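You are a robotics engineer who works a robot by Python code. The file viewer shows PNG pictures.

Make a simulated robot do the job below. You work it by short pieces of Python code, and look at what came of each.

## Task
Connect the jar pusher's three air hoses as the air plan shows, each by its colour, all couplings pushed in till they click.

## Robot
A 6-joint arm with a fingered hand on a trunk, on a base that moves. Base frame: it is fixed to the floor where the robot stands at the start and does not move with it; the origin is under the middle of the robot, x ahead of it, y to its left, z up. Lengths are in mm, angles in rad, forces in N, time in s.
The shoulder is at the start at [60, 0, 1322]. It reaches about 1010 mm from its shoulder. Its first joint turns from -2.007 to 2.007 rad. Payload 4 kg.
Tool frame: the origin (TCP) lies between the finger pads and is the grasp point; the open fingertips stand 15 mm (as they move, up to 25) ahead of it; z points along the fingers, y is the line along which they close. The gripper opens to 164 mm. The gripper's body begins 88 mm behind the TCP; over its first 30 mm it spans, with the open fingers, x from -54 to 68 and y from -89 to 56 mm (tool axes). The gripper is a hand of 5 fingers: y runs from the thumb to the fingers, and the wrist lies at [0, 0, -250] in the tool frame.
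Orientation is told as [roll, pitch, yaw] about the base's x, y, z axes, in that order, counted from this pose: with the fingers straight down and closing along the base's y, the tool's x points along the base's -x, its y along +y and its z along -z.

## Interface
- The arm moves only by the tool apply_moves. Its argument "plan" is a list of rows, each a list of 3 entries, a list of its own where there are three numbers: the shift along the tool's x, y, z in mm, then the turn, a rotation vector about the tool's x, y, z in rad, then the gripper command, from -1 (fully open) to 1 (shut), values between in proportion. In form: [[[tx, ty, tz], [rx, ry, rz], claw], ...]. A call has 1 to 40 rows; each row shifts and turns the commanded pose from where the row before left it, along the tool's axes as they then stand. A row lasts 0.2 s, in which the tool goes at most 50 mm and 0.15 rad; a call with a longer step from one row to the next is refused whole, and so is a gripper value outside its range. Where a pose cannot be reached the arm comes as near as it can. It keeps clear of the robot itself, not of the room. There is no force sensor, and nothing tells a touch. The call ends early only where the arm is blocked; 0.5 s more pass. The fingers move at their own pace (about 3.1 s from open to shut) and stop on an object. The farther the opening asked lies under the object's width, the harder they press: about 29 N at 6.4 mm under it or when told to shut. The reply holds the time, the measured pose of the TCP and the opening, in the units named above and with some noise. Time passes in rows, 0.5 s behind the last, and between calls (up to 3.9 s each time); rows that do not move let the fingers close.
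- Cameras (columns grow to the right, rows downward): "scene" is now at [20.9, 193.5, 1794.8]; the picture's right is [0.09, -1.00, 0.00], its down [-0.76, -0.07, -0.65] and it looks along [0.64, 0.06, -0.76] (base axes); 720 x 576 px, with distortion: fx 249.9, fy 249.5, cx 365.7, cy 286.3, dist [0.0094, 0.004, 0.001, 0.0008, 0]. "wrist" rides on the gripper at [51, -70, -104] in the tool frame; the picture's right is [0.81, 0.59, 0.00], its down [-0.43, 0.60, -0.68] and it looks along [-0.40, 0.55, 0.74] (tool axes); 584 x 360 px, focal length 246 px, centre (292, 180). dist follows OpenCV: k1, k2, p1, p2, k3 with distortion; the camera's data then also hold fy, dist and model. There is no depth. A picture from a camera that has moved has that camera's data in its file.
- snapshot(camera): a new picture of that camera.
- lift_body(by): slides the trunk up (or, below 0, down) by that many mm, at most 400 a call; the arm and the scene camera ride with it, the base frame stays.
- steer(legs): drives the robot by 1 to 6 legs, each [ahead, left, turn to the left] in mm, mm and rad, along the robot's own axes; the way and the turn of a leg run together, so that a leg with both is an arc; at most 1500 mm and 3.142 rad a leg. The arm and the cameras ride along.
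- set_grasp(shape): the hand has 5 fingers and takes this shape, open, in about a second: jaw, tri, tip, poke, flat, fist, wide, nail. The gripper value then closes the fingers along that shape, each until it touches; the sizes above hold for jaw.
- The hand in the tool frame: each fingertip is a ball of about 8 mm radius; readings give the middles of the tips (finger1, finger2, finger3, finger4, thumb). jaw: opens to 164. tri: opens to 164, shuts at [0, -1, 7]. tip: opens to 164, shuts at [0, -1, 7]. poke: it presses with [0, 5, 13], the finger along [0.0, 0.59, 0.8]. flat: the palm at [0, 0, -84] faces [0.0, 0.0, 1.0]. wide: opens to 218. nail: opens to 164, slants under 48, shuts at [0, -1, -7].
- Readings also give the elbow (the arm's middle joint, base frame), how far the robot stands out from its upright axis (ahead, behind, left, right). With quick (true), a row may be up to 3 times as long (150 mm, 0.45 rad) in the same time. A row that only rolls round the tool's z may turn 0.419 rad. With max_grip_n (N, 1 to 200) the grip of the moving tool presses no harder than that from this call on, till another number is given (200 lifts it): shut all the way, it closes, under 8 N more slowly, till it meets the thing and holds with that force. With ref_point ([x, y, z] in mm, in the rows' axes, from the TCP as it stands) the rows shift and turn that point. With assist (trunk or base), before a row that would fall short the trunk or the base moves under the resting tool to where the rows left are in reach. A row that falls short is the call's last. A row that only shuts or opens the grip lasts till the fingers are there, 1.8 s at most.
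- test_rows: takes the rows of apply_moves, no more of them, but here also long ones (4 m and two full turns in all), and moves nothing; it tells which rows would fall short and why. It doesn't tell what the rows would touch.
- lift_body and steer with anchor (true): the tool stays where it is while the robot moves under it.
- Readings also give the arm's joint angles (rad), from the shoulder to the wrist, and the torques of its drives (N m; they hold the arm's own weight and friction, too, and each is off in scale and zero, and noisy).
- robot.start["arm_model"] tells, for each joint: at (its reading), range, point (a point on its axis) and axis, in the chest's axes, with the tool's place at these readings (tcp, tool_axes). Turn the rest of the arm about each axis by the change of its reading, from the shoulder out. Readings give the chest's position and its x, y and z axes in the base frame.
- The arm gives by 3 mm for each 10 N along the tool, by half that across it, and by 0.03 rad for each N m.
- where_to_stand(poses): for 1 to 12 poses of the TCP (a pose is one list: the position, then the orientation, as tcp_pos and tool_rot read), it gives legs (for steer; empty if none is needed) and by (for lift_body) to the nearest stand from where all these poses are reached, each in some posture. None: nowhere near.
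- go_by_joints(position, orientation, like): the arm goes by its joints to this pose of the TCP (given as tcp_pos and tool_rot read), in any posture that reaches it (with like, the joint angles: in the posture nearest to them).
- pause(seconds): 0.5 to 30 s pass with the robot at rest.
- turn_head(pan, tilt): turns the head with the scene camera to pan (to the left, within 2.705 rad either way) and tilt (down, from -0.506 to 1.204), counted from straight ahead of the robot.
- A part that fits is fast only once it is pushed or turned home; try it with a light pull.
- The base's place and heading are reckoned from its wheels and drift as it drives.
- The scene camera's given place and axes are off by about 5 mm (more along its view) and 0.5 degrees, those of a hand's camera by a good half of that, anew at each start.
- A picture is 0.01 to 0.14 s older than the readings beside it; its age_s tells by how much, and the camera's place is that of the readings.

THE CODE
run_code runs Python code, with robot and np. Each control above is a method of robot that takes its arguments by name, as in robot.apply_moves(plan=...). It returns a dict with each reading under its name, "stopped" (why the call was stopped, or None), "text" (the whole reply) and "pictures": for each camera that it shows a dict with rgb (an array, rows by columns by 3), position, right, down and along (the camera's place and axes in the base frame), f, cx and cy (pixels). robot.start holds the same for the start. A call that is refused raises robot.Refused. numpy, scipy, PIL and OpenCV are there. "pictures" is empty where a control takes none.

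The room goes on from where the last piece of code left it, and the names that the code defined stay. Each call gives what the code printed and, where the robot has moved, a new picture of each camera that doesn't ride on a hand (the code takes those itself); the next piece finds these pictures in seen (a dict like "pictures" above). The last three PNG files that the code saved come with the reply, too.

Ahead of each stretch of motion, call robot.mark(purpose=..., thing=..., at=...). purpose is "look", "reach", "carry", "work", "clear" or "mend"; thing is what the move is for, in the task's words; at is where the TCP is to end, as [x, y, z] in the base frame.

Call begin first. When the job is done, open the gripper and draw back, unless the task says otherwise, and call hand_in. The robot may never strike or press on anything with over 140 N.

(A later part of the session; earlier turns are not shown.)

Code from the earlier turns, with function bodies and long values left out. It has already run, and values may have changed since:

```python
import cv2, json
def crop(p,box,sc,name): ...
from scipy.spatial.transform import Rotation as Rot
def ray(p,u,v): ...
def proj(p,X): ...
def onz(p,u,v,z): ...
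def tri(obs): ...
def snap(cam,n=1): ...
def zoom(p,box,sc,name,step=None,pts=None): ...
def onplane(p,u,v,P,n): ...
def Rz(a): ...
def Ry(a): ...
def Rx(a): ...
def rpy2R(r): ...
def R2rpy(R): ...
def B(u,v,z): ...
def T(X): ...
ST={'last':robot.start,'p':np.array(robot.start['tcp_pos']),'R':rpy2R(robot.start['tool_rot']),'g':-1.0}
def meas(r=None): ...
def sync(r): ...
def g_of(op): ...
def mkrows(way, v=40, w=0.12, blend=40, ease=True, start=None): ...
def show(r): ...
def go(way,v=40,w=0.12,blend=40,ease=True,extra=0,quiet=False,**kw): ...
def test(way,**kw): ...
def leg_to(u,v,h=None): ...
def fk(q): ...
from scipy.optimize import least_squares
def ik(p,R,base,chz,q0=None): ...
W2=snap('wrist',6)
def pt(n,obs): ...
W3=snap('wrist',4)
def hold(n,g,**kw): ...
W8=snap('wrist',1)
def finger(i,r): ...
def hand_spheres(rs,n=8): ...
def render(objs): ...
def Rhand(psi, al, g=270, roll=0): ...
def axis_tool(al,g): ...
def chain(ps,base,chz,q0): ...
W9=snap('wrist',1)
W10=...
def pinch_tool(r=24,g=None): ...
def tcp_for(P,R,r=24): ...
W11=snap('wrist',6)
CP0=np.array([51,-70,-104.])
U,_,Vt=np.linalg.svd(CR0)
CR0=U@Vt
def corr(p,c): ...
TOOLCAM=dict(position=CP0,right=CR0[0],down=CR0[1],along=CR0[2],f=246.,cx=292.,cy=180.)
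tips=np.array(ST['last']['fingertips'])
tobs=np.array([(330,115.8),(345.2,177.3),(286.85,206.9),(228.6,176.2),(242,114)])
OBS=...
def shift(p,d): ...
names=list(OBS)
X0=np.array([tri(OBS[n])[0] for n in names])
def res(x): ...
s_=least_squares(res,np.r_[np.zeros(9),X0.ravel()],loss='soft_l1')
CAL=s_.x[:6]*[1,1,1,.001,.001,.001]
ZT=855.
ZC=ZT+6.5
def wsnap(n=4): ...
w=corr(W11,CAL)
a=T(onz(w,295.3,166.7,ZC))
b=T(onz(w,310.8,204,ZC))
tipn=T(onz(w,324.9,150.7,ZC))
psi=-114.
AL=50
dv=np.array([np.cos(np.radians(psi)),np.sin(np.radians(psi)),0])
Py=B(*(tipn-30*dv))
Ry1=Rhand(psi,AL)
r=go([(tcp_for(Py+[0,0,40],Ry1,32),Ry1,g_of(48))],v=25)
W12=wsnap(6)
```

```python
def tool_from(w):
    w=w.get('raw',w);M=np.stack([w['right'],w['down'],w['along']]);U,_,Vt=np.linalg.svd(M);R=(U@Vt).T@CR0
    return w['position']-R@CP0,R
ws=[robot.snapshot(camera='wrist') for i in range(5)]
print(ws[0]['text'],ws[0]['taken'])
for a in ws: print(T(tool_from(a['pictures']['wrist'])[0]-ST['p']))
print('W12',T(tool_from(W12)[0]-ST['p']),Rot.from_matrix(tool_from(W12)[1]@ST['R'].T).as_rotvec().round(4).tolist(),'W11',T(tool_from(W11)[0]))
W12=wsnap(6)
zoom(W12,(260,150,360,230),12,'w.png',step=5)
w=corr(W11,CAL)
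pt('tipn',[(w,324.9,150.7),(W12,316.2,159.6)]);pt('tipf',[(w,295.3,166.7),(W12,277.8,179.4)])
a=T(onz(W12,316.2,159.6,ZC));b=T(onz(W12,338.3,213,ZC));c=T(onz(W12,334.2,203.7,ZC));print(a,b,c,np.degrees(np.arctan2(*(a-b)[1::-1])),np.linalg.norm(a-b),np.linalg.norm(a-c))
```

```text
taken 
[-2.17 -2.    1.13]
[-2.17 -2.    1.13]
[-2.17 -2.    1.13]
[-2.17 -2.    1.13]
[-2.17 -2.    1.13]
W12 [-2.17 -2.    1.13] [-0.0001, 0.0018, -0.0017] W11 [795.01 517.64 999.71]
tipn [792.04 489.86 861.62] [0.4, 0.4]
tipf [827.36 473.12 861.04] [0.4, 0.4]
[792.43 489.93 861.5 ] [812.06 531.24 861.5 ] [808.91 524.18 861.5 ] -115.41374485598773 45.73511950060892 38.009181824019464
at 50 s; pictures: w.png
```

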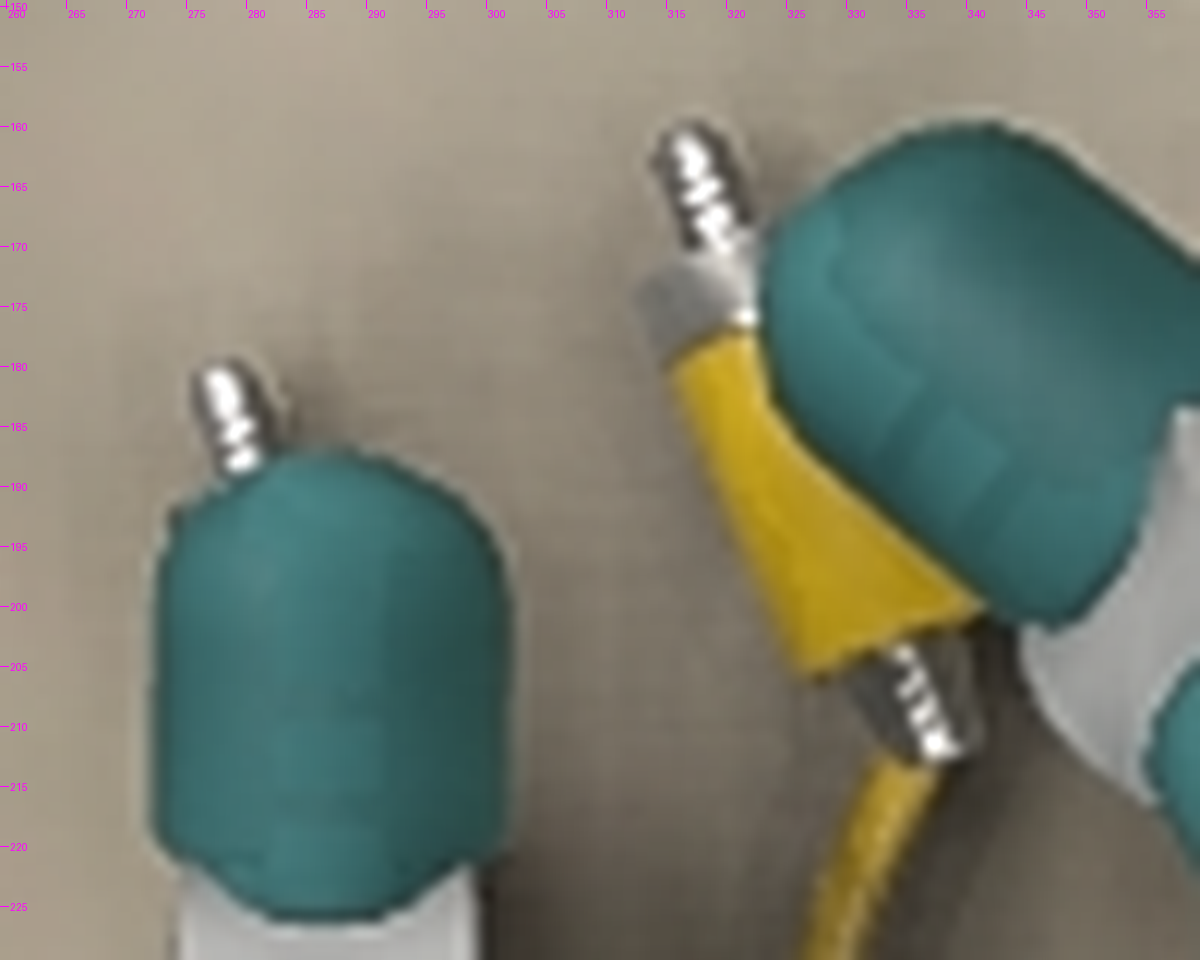

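```python
def resync(w): ST['p'],ST['R']=tool_from(w)
def tipsT(r=None,w=None):
    r=r or ST['last'];p,R=tool_from(w) if w else meas(r);return T(p+np.array(r['fingertips'])@R.T)
resync(W12)
psi=-115.4;dv=np.array([np.cos(np.radians(psi)),np.sin(np.radians(psi)),0])
tipn=np.array([792.4,489.9,ZC]);Py=B(*(tipn-34*dv));Py[2]=ZT+8.5
Ry1=Rhand(psi,AL)
pre=tcp_for(Py,Ry1,26)+[0,0,7.5]
r=go([(pre+[0,0,15],Ry1,None),(pre,Ry1,None)],v=10,blend=5)
W13=wsnap(4);print(tipsT(w=W13))
zoom(W13,(220,100,370,250),8,'w.png',pts=proj(W13,[B(*tipn),Py]))
```

```text
t 51.3 stopped None | tcp(T) [804.07 513.31 893.7 ] rpy [-0.871, -0.002, -0.311] open 47.9 | err [0.59 0.06 2.09] [0.001, -0.002, -0.001]
  q [-0.429, 1.557, 0.0, 1.216, -0.562, 1.171, -0.25] tau [0.15, -23.43, 0.23, -5.01, -0.14, 0.76, -0.13] base [275.5, 500.9, 0.139] chest z 1452.4
[[773.96 516.74 896.92]
 [793.76 531.54 869.46]
 [826.97 515.68 870.11]
 [827.81 491.44 897.22]
 [795.39 490.59 913.58]]
at 52 s; pictures: scene, w.png
```

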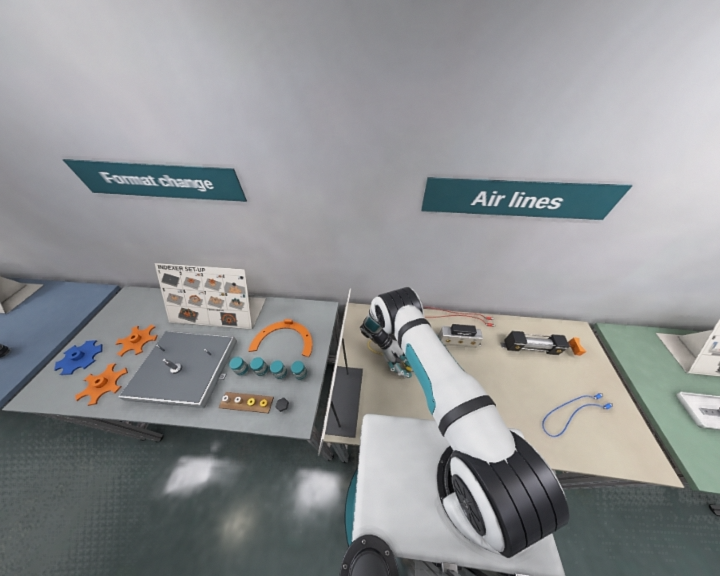

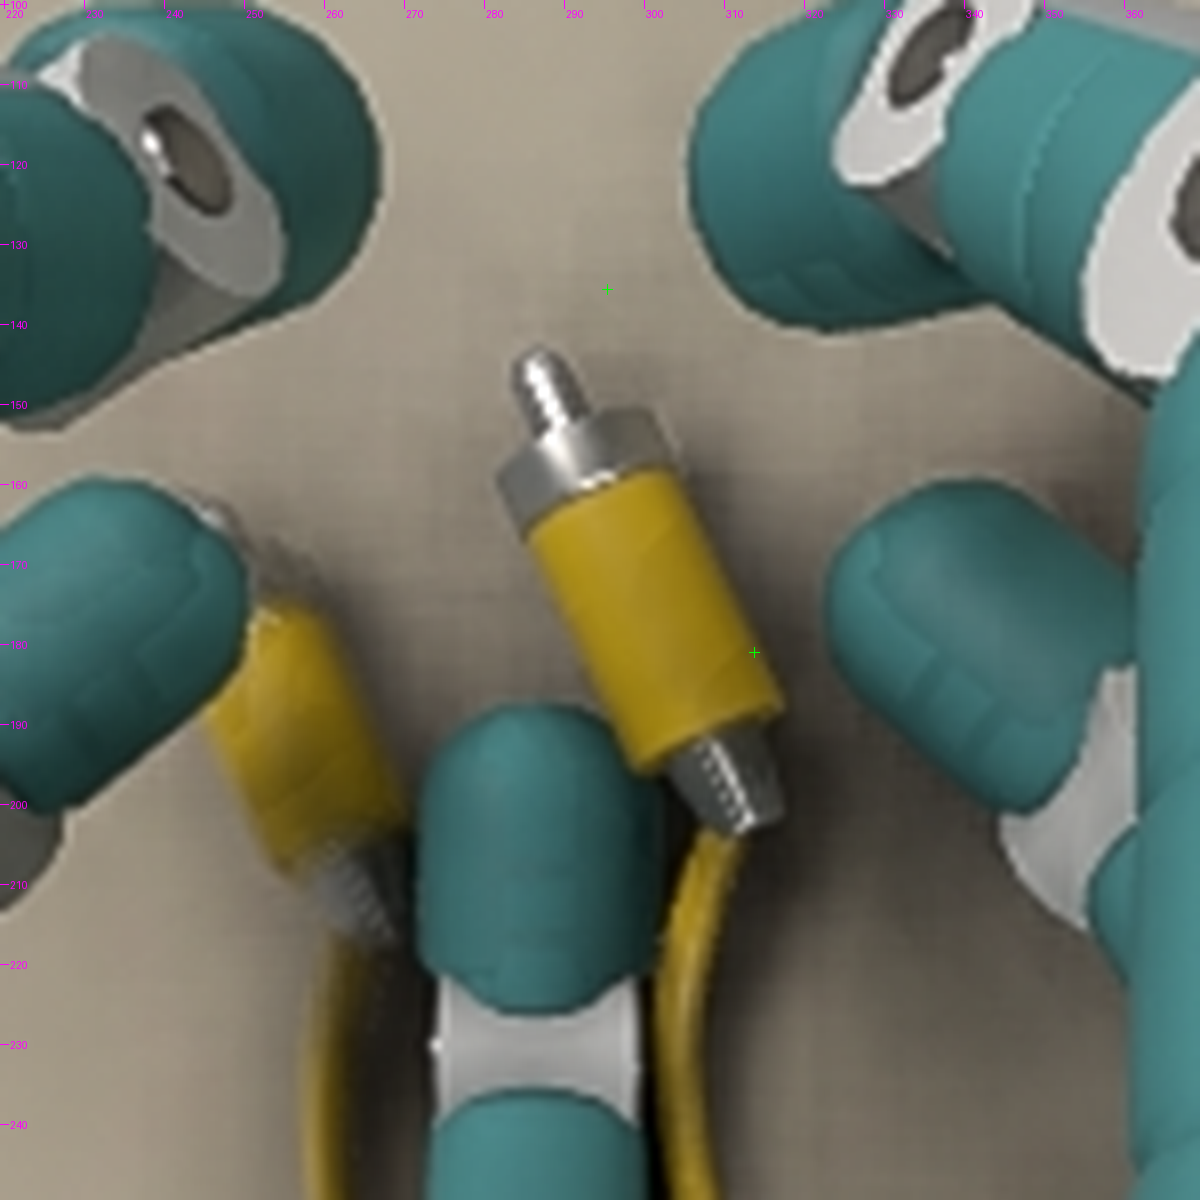

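```python
w=corr(W11,CAL)
print('pred far tip',proj(W13,B(827.36,473.12,861.04)),'pred far rear',proj(W13,B(847.85,513.93,861.5)))
pt('tipn',[(w,324.9,150.7),(W12,316.2,159.6),(W13,286.3,142.8)]);pt('tipn 12-13',[(W12,316.2,159.6),(W13,286.3,142.8)])
pt('rear 12-13',[(W12,338.3,213),(W13,313.5,203)])
print(T(tool_from(W13)[0]),T(tool_from(W12)[0]),W13['age_s'])
W13b=wsnap(3);print(T(tool_from(W13b)[0]),np.abs(W13b['rgb'].astype(float)-W13['rgb']).mean())
zoom(W13b,(0,0,584,360),2.4,'w.png',pts=proj(W13b,[B(*tipn),Py,B(827.36,473.12,861.04),B(847.85,513.93,861.5),B(934.73,39.03,900.22),B(941.07,199.58,937.73),B(940.13,60.83,854.31),B(943.3,509.9,854.7)]))
```

```text
pred far tip [252.75 161.59] pred far rear [273.1  219.86]
tipn [792.48 494.72 875.95] [2.8, 2.3, 5.0]
tipn 12-13 [793.03 497.28 880.64] [3.6, 3.6]
rear 12-13 [806.09 536.63 893.82] [2.6, 2.6]
[806.04 513.9  893.44] [797.14 504.83 929.46] 0.052
[806.17 513.92 893.91] 4.668296549974632
at 56 s; pictures: w.png
```

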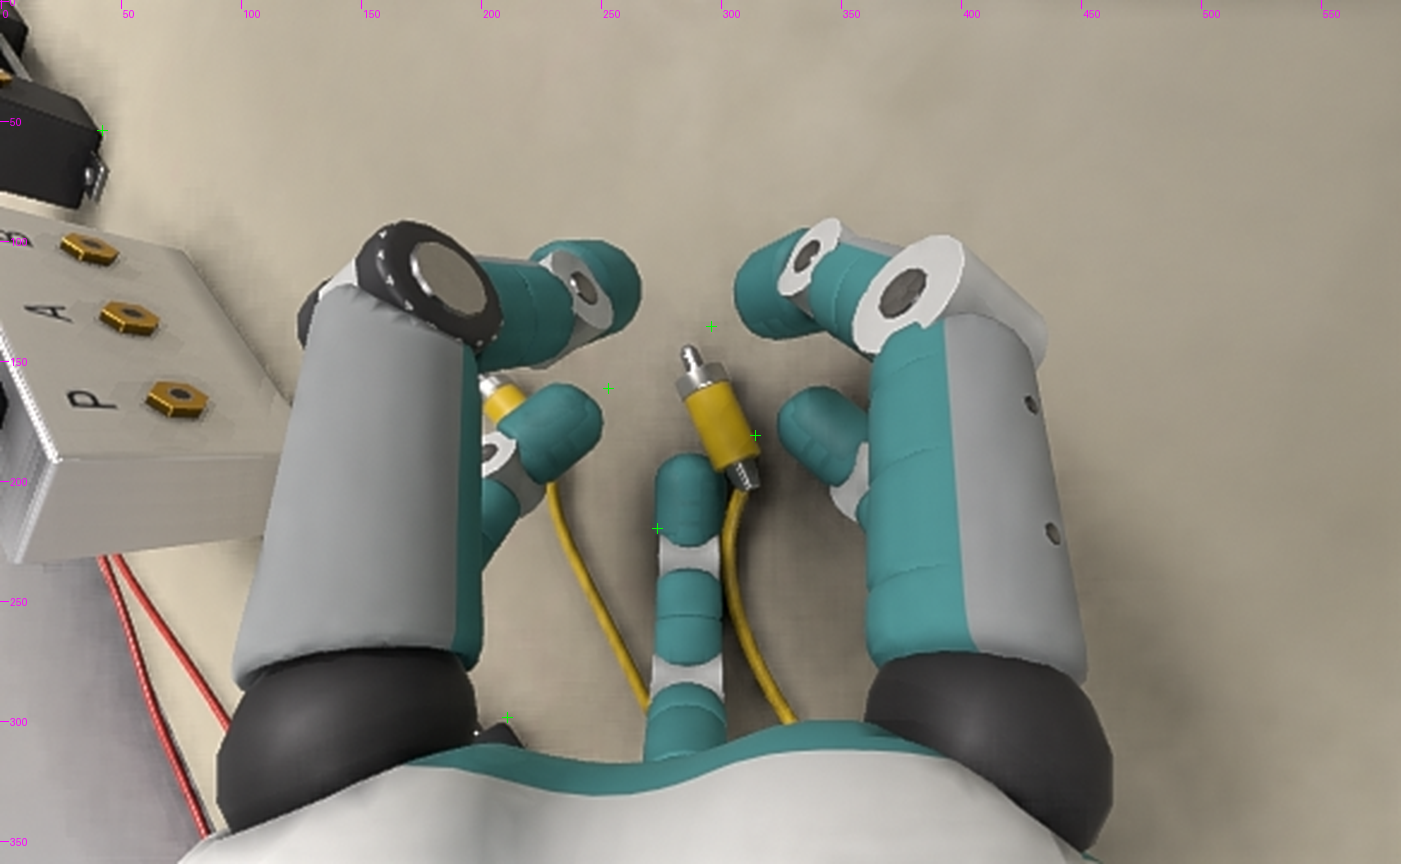

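```python
W13=wsnap(4)
zoom(W13,(260,125,350,215),13,'w.png',step=5);zoom(W13,(0,70,130,240),7,'a.png')
for z in (861.5,866):
    a=T(onz(W13,286.3,142.8,z));b=T(onz(W13,313.5,203,z));c=T(onz(W13,308,193,z));print(a,b,c,np.degrees(np.arctan2(*(a-b)[1::-1])),np.linalg.norm(a-b),np.linalg.norm(a-c))
print(tipsT(w=W13))
```

```text
[800.4 487.2 861.5] [818.82 529.02 861.5 ] [816.37 521.89 861.5 ] -113.77882635357847 45.70038805948154 38.19505196087508
[799.57 489.61 866.  ] [817.45 530.17 866.  ] [815.07 523.26 866.  ] -113.77882635357838 44.330388885142185 37.05004659282138
[[774.11 516.81 897.36]
 [793.92 531.64 869.93]
 [827.13 515.79 870.57]
 [827.97 491.52 897.66]
 [795.54 490.64 914.  ]]
at 60 s; pictures: w.png, a.png
```

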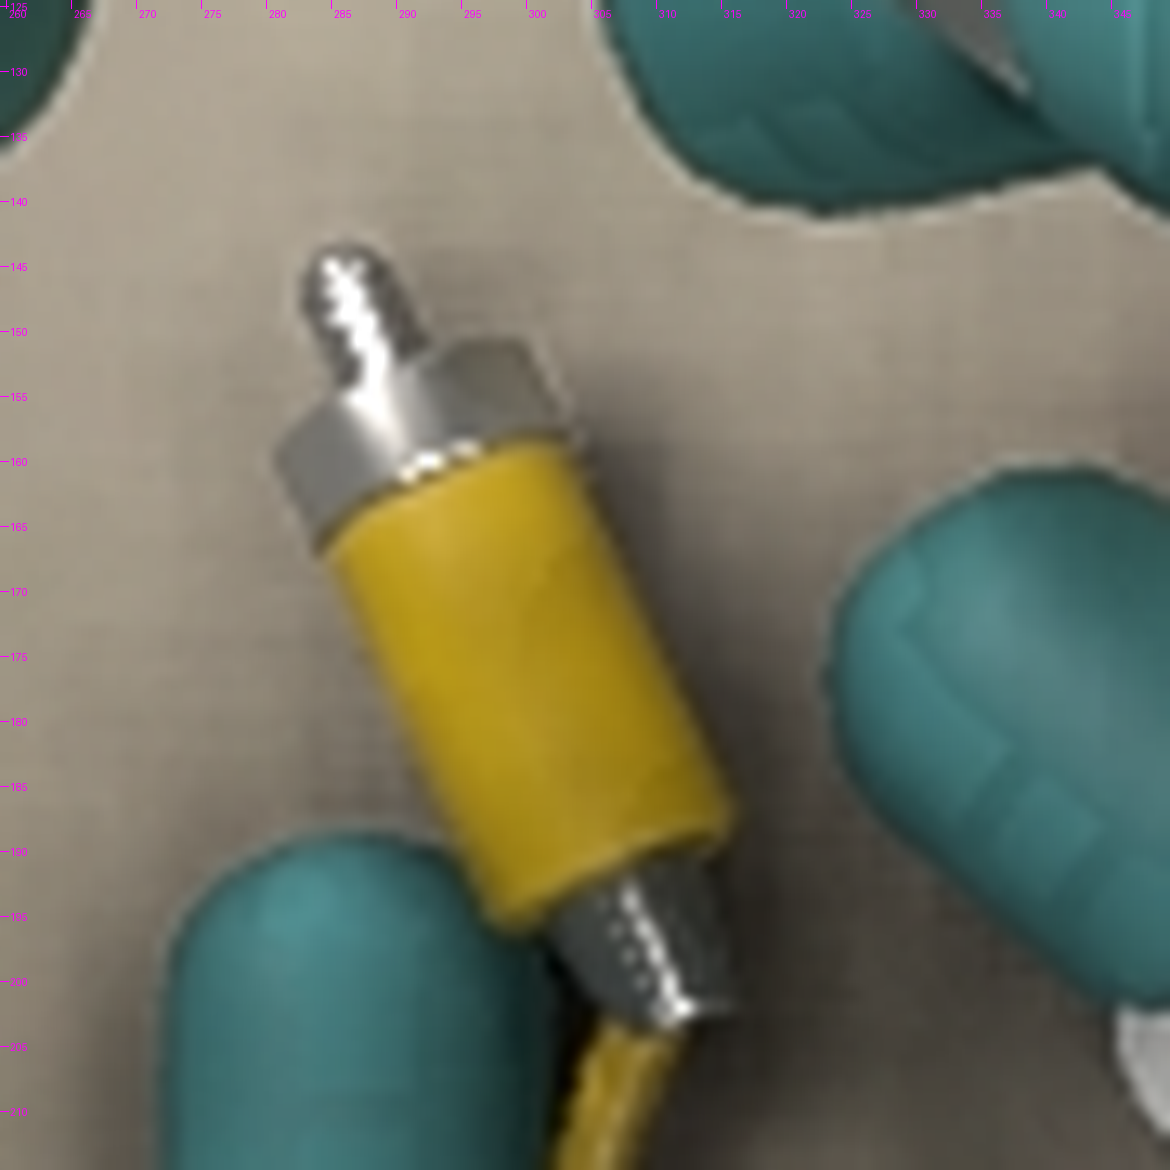

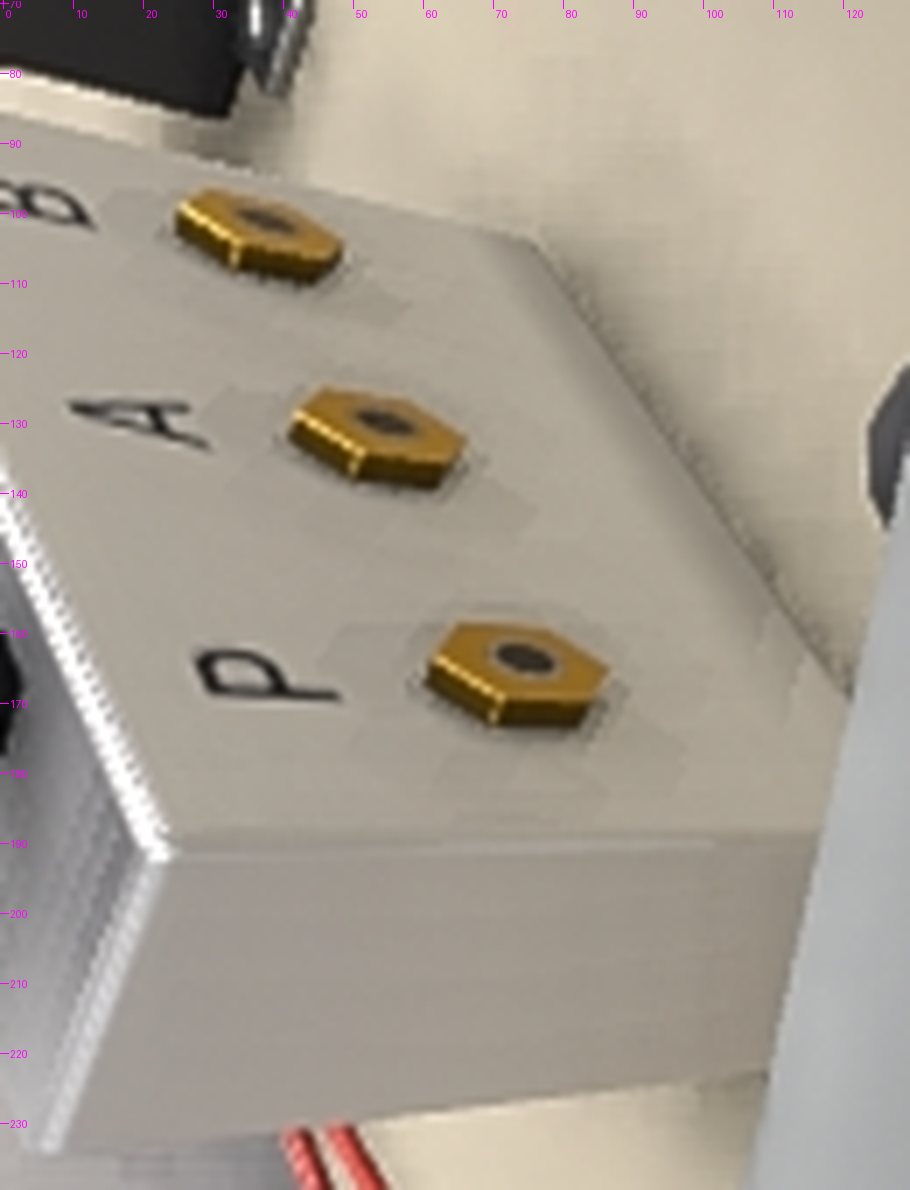

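```python
resync(W13)
lat=B(0.915,-0.403,0)
r=go([(ST['p']+2*lat+[0,0,-3],None,None)],v=3,ease=False);print(tipsT()[1:3],r['fingertips'][1:3])
r=go([(ST['p']+[0,0,-2.5],None,g_of(40))],v=3,ease=False);print(tipsT()[1:3],r['fingertips'][1:3])
W14=wsnap(3);zoom(W14,(220,100,370,250),8,'w.png')
```

```text
t 60.8 stopped None | tcp(T) [806.55 514.49 892.2 ] rpy [-0.868, 0.0, -0.31] open 47.7 | err [-1.48  1.32  1.31] [0.004, 0.0, -0.0]
  q [-0.428, 1.559, 0.0, 1.21, -0.562, 1.168, -0.257] tau [0.58, -22.22, 0.17, -4.64, -0.35, -0.27, 0.01] base [275.5, 501.0, 0.139] chest z 1450.7
[[793.14 533.36 869.27]
 [827.23 516.79 869.23]] [[20.2, 24.8, 6.2], [-17.7, 24.6, 6.5]]
t 61.7 stopped None | tcp(T) [807.2  512.59 886.9 ] rpy [-0.873, -0.003, -0.309] open 37.1 | err [-0.83 -0.59 -1.49] [-0.001, -0.001, 0.001]
  q [-0.428, 1.576, 0.0, 1.19, -0.564, 1.175, -0.253] tau [-0.69, -23.65, 0.49, -4.83, -0.25, 1.15, -0.06] base [275.6, 500.9, 0.139] chest z 1452.1
[[803.18 521.12 882.38]
 [815.45 516.41 881.55]] [[7.3, 7.3, -1.7], [-5.8, 8.6, -1.9]]
at 62 s; pictures: scene, w.png
```

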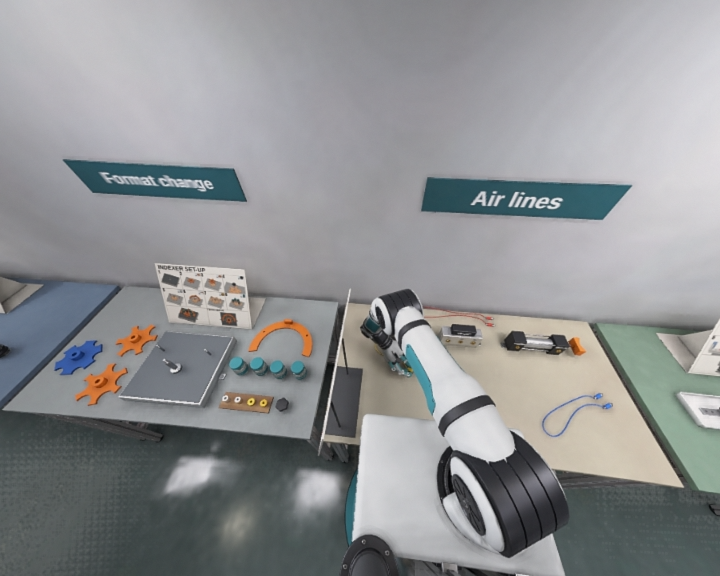

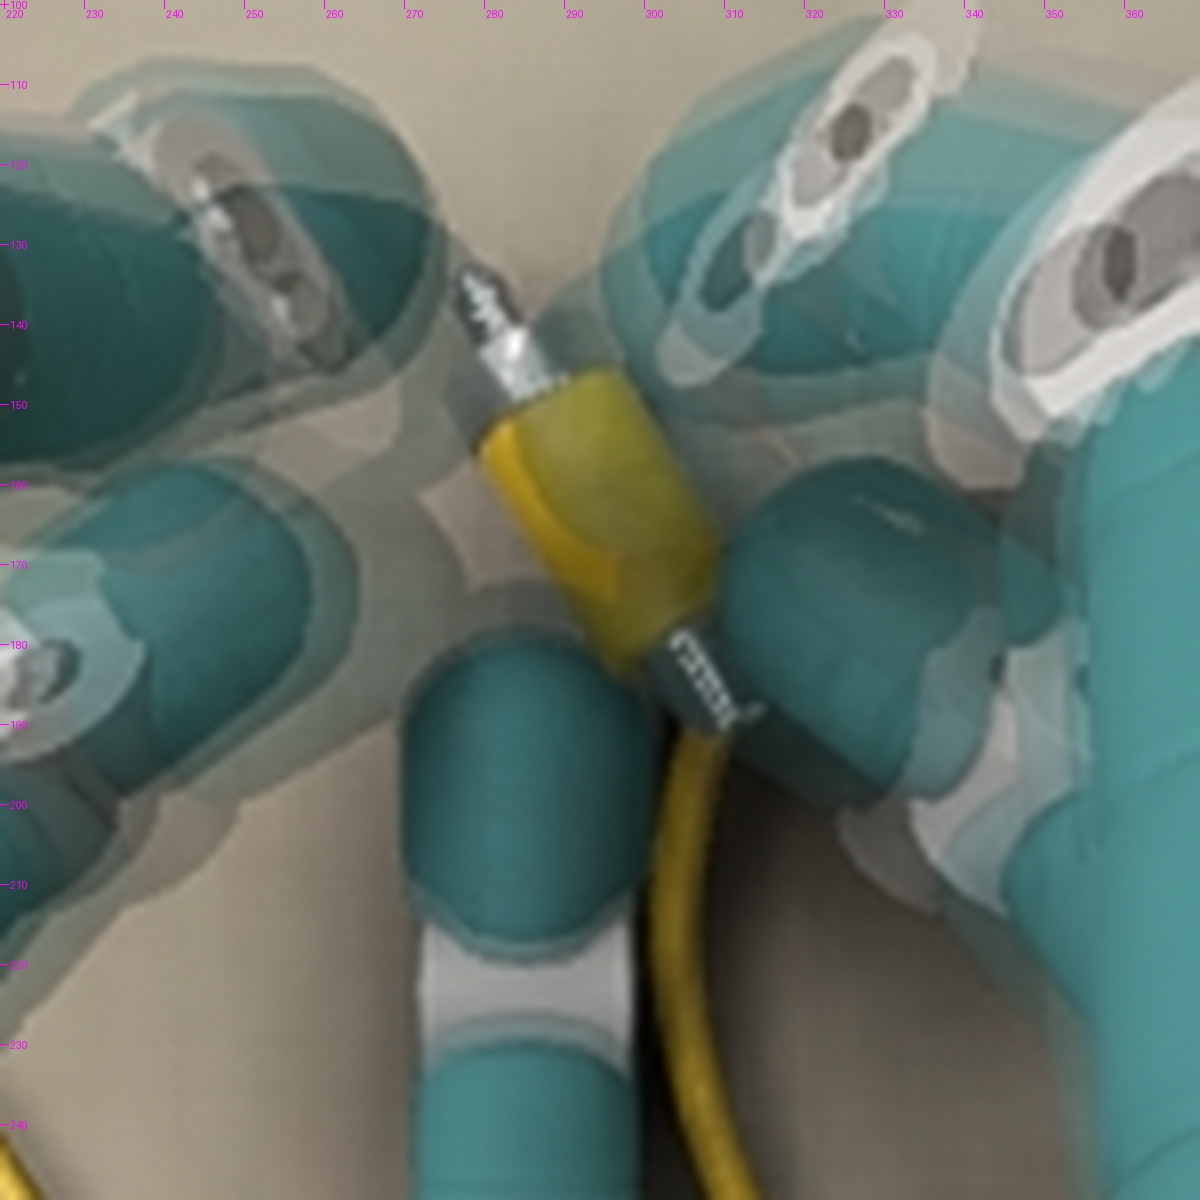

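```python
ws=[wsnap(1) for i in range(3)]
print([np.abs(ws[0]['rgb'].astype(float)-w['rgb']).mean() for w in ws[1:]])
W14=ws[-1];zoom(W14,(200,90,390,260),7,'w.png')
r=robot.test_rows(plan=[[[0,0,0],[0,0,0],ST['g']]]);print(r['text'])
```

```text
[np.float64(4.34982559614409), np.float64(5.617839928970066)]
every row is in reach
fingertips at the last pose, as now bent (base frame): [[702.0, 613.0, 889.0], [719.0, 629.0, 865.0], [750.0, 619.0, 865.0], [753.0, 598.0, 890.0], [724.0, 594.0, 904.0]]
at 67 s; pictures: scene, w.png
```

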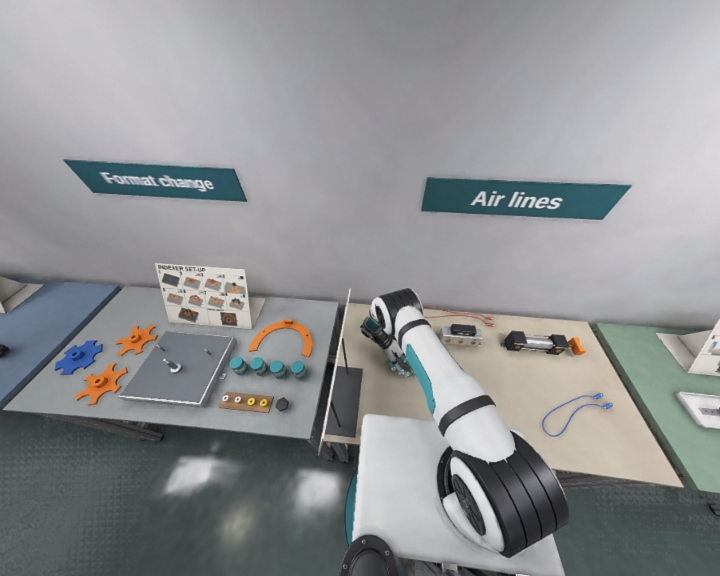

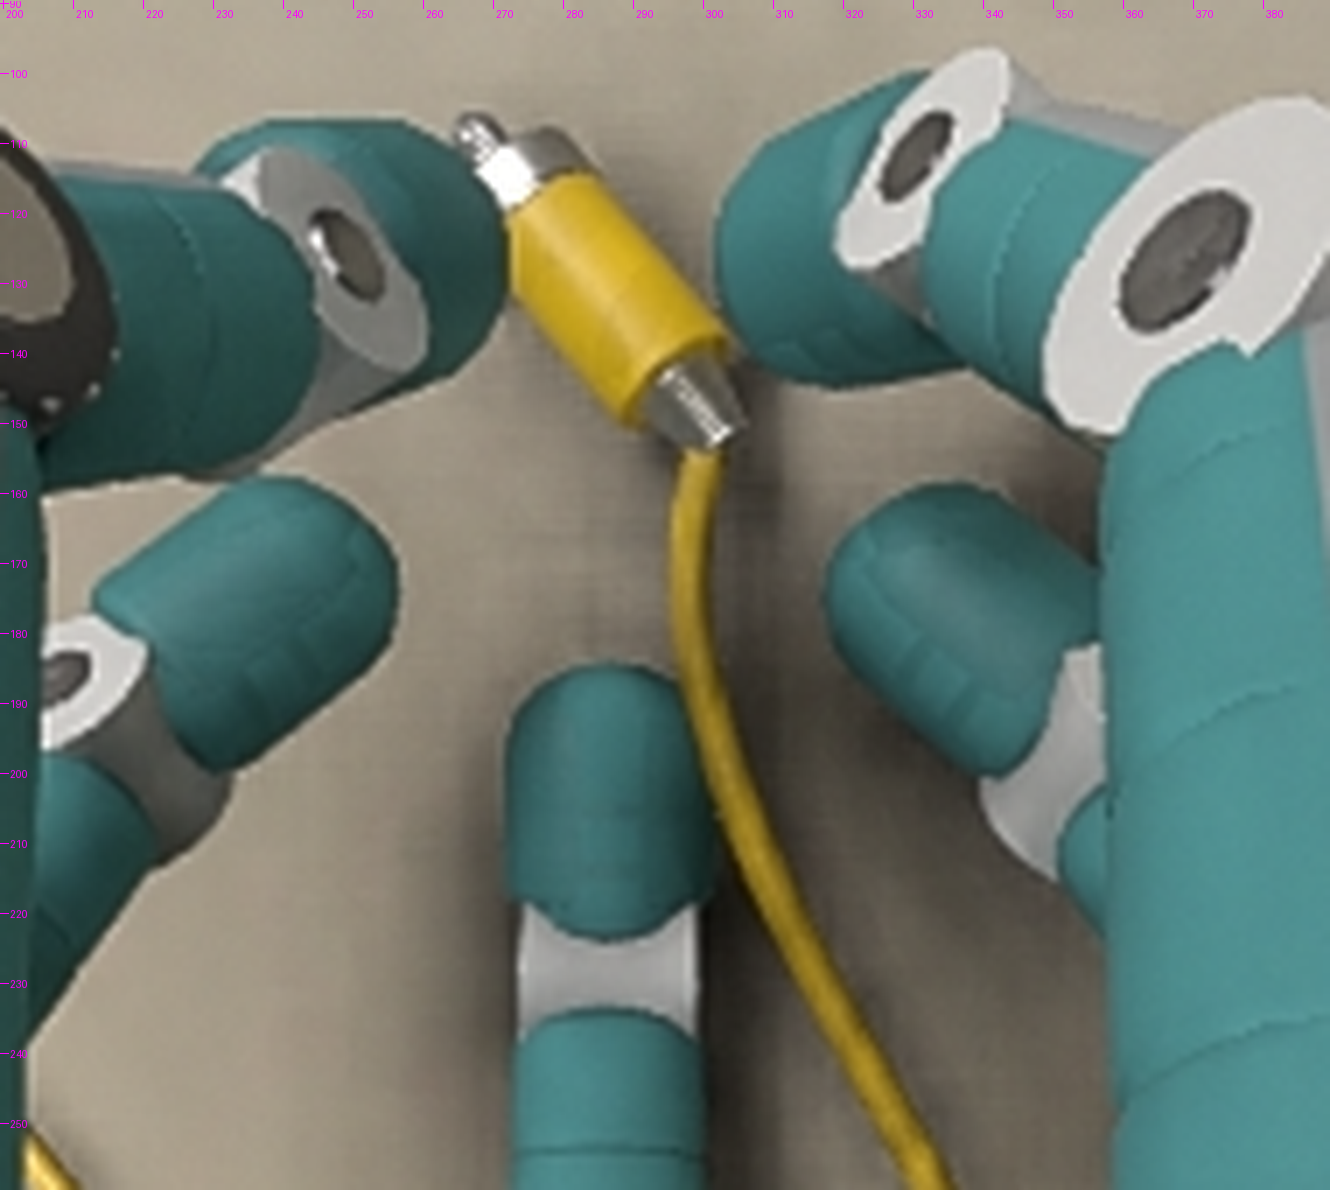

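```python
r=robot.pause(seconds=0.5);ST['last']=r;show(r);print(r['fingertips'])
W14=wsnap(4);print(tipsT(w=W14),T(tool_from(W14)[0]))
zoom(W14,(0,0,584,360),2.4,'w.png');zoom(W14,(250,95,330,175),14,'a.png',step=5)
```

```text
t 70.8 stopped None | tcp(T) [805.87 511.65 890.1 ] rpy [-0.871, -0.002, -0.31] open 40.1 | err [-2.16 -1.52  1.71] [0.001, -0.001, -0.0]
  q [-0.426, 1.567, 0.0, 1.197, -0.562, 1.176, -0.257] tau [-1.39, -19.7, 0.46, -5.43, 0.63, -1.89, -0.08] base [275.5, 500.9, 0.139] chest z 1450.8
[[26.6, -8.2, 7.5], [16.9, 23.2, 7.0], [-17.6, 23.4, 7.0], [-25.9, -9.1, 6.7], [-0.3, -27.8, 6.2]]
[[779.39 514.95 891.82]
 [797.03 529.41 868.16]
 [828.26 514.75 868.07]
 [826.84 492.49 893.13]
 [798.69 492.92 907.7 ]] [808.15 513.51 890.44]
at 71 s; pictures: scene, w.png, a.png
```

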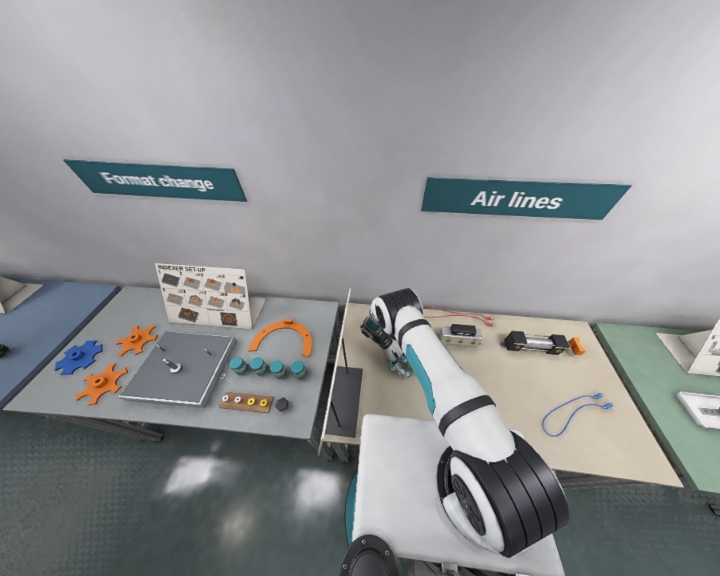

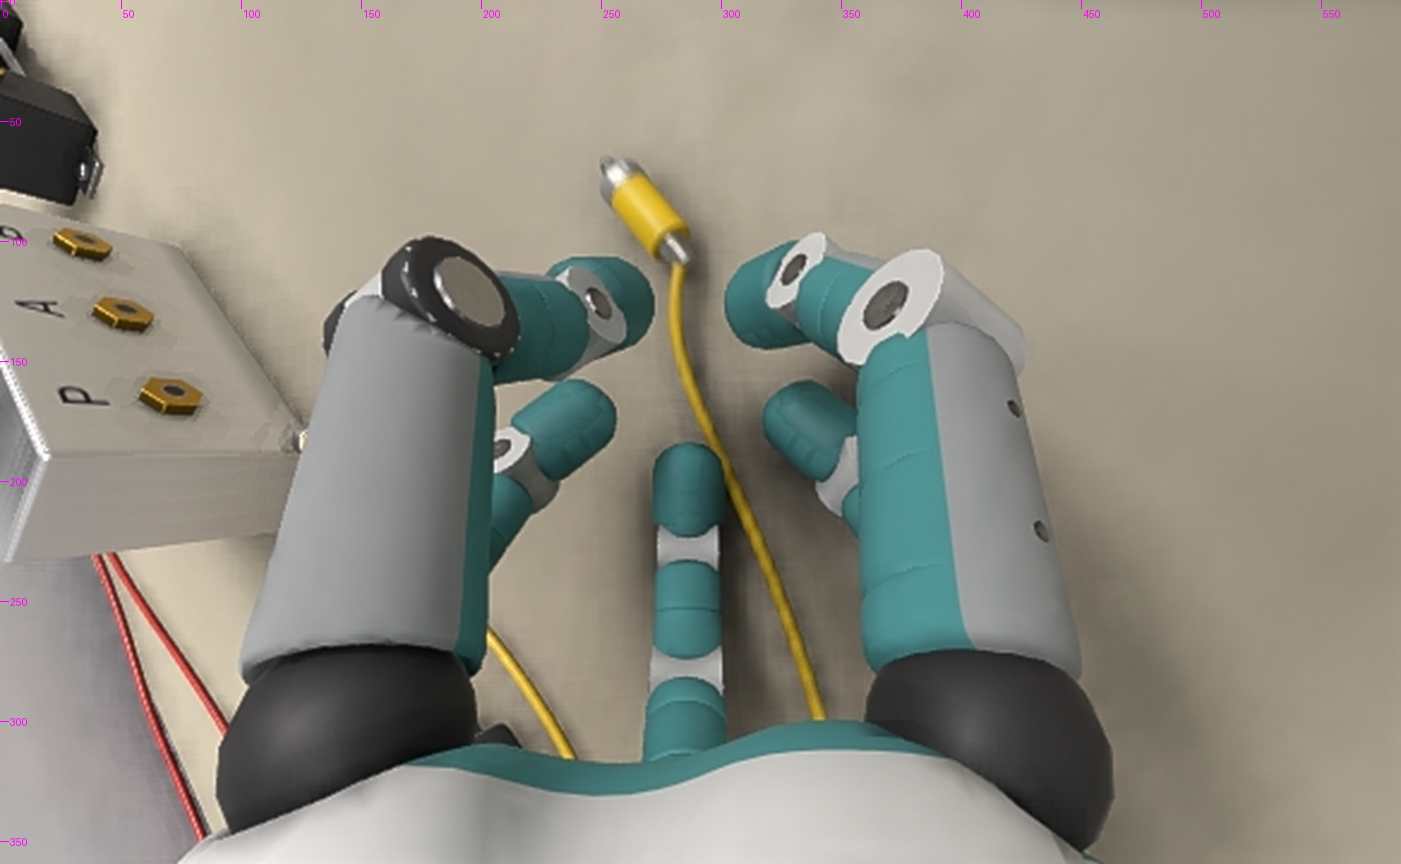

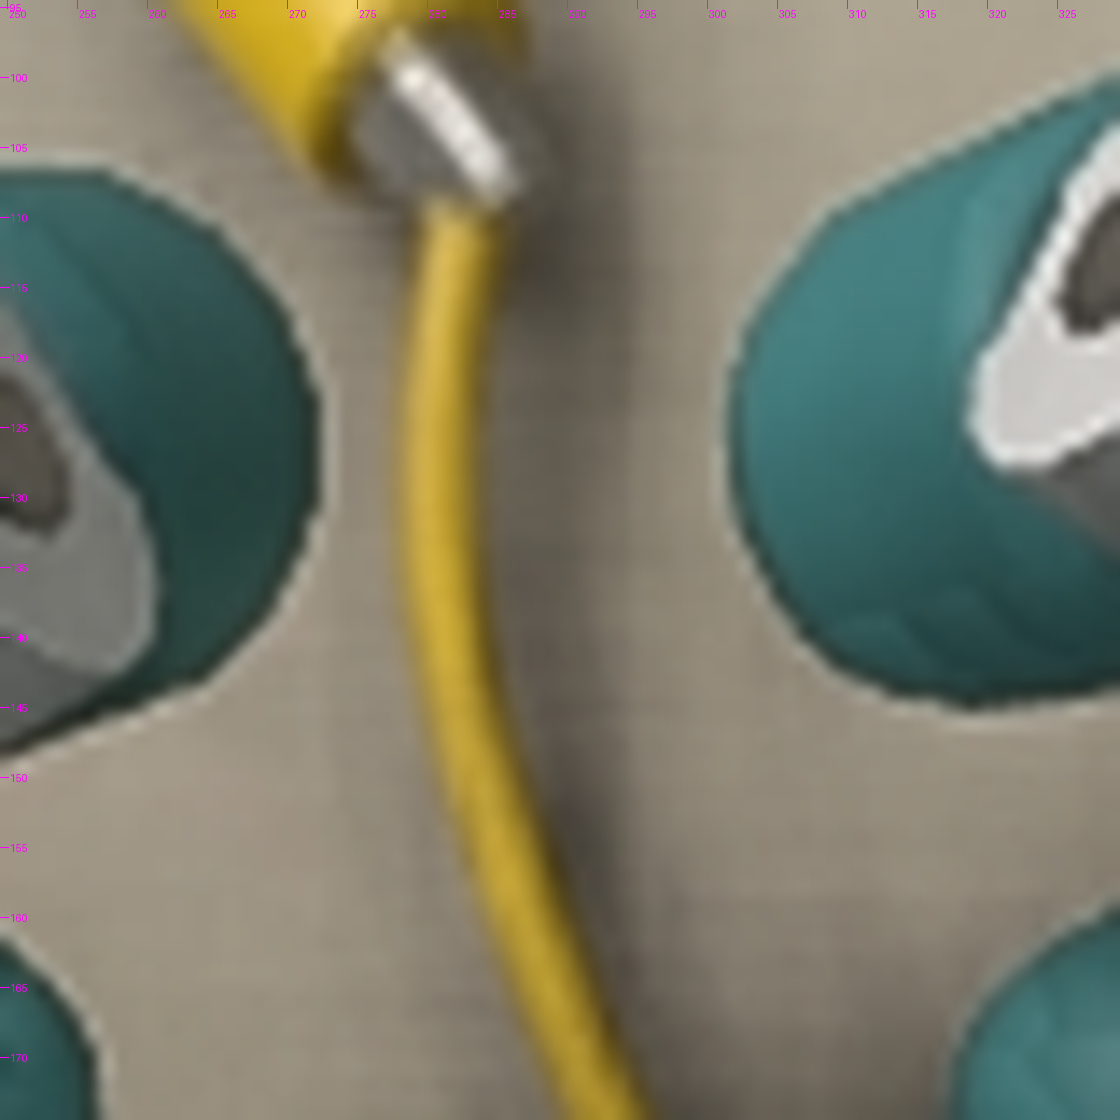

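```python
ZT=860.;ZC=867.
dvb=B(*dv)
robot.mark(purpose='mend',thing='yellow hose, first coupling',at=(ST['p']+[0,0,40]+40*dvb).tolist())
r=go([(ST['p']+[0,0,25],None,g_of(48)),(ST['p']+[0,0,40]+40*dvb,None,None)],v=20,blend=10)
W15=wsnap(1);zoom(W15,(0,0,584,360),2.4,'w.png')
```

```text
t 73.7 stopped None | tcp(T) [788.37 476.67 925.1 ] rpy [-0.873, -0.003, -0.312] open 49.0 | err [-2.5  -0.37 -3.29] [-0.001, -0.001, -0.002]
  q [-0.379, 1.422, 0.0, 1.431, -0.627, 1.094, -0.213] tau [-0.52, -23.48, 0.46, -4.35, -0.1, 1.13, -0.1] base [275.5, 500.9, 0.139] chest z 1452.6
at 74 s; pictures: scene, w.png
```

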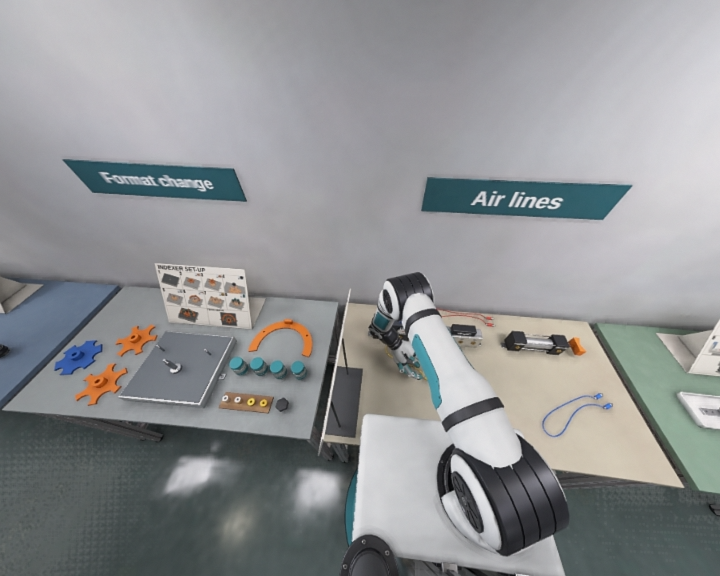

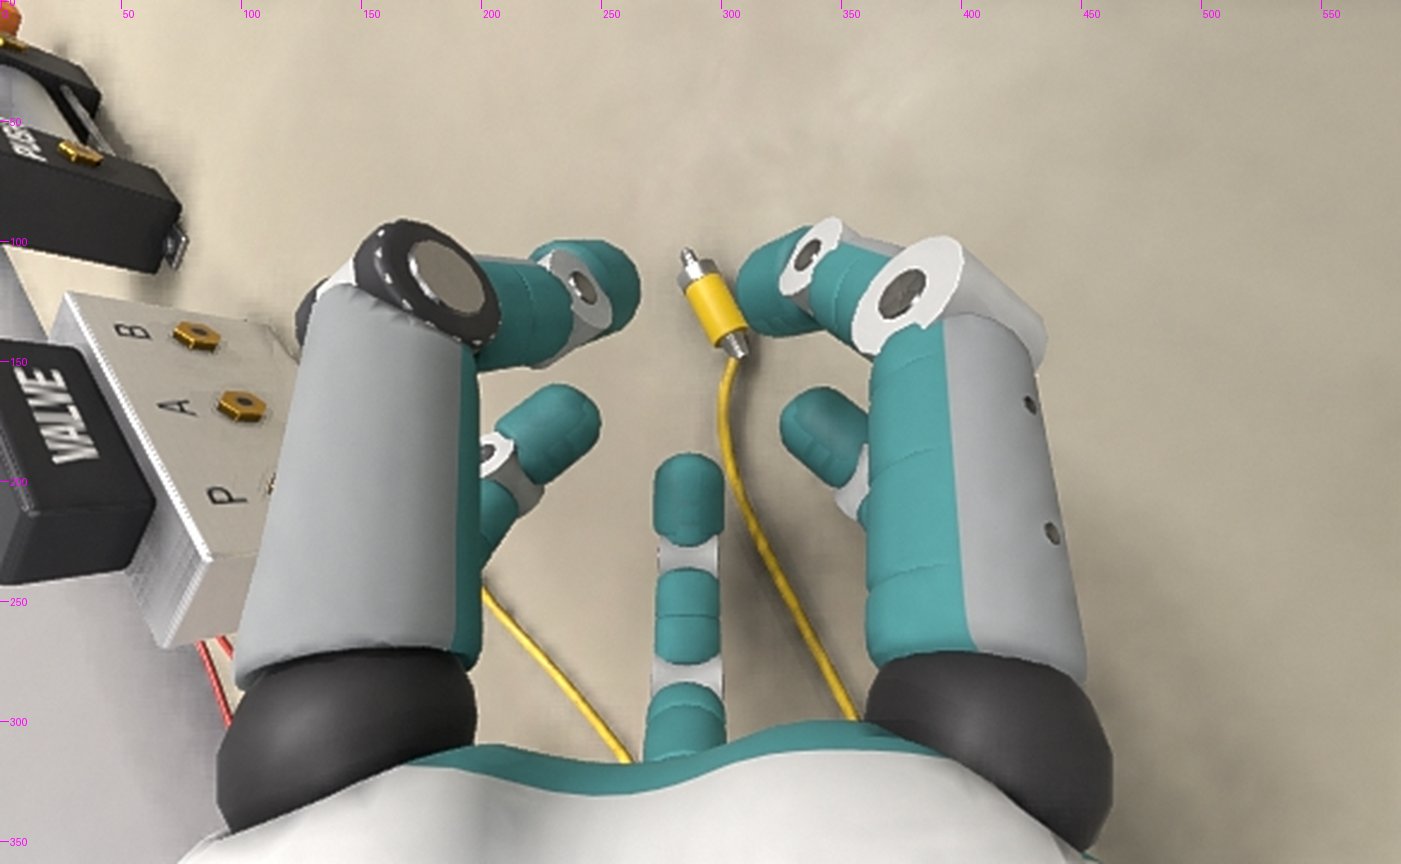

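```python
W16=wsnap(1);zoom(W16,(0,0,584,360),2.4,'w.png');S16=snap('scene',3);zoom(S16,(340,300,500,410),8,'a.png')
```

```text
at 74 s; pictures: w.png, a.png
```

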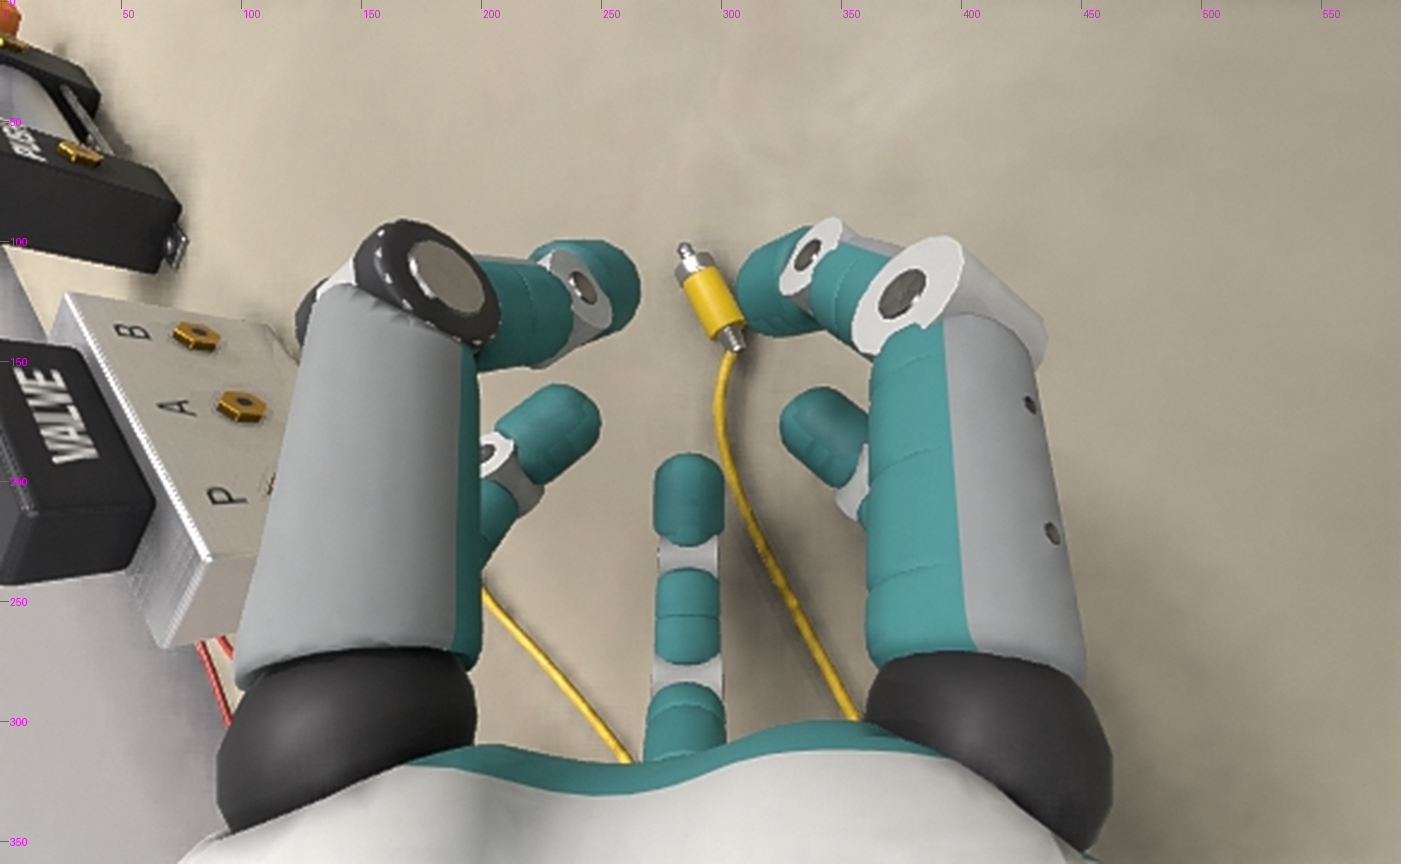

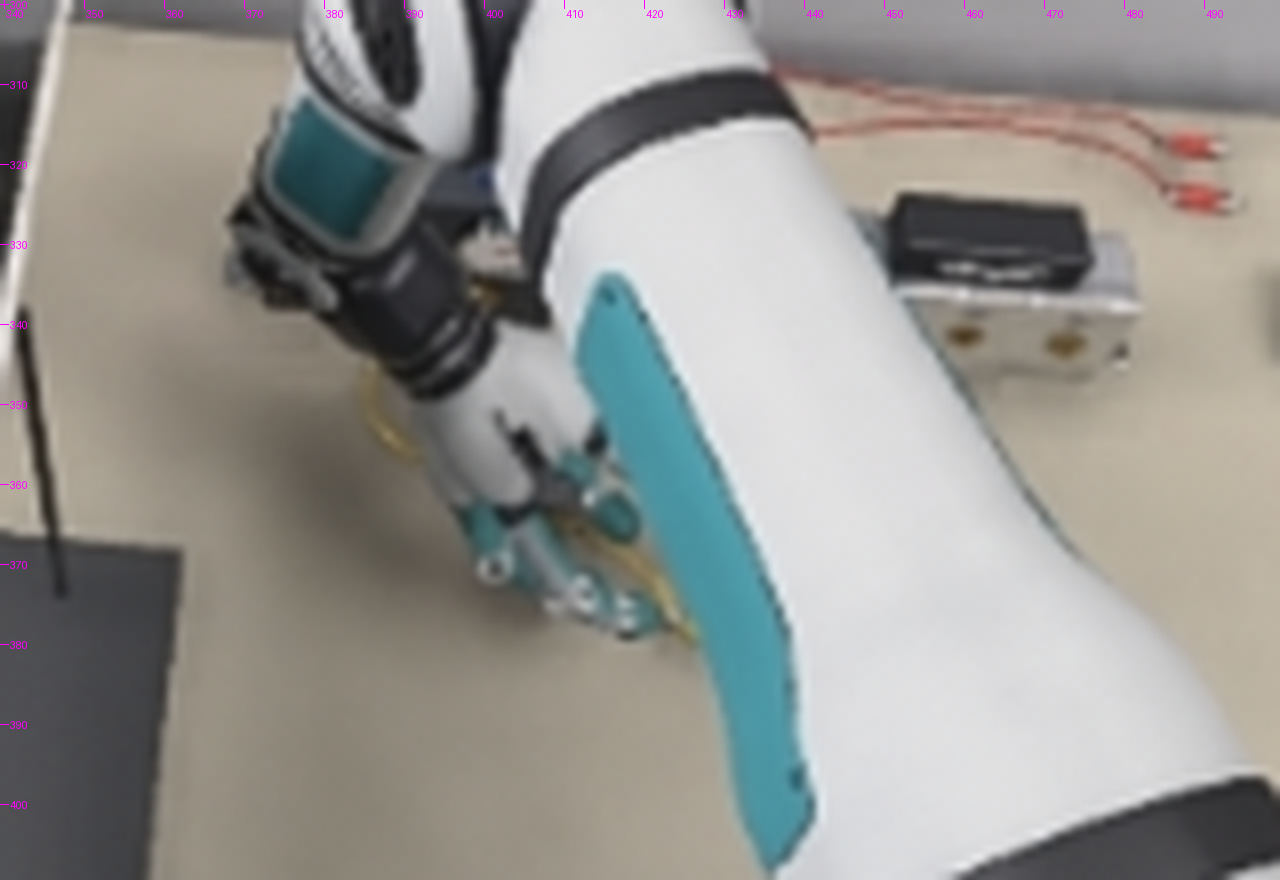

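```python
def ymask(rgb):
    h=cv2.cvtColor(rgb,cv2.COLOR_RGB2HSV);return ((h[...,0]>18)&(h[...,0]<34)&(h[...,1]>130)&(h[...,2]>90)).astype(np.uint8)
def blobs(m,k=7):
    m=cv2.morphologyEx(m,cv2.MORPH_OPEN,cv2.getStructuringElement(cv2.MORPH_ELLIPSE,(k,k)))
    n,l,st,c=cv2.connectedComponentsWithStats(m);return [(c[i],st[i,4]) for i in range(1,n)]
for i in range(3):
    w=wsnap(1);print([(T(onz(w,*c,ZC+3)),a) for c,a in blobs(ymask(w['rgb'])) if c[0]>200])
    if i<2: r=robot.pause(seconds=1.0);ST['last']=r;print(r['time_s'])
W16=w;zoom(W16,(0,0,584,360),2.4,'w.png')
```

```text
[(array([772.09, 437.06, 870.  ]), np.int32(414))]
75.2
[(array([769.08, 430.55, 870.  ]), np.int32(414))]
76.4
[(array([766.  , 423.29, 870.  ]), np.int32(406))]
at 77 s; pictures: scene, w.png
```

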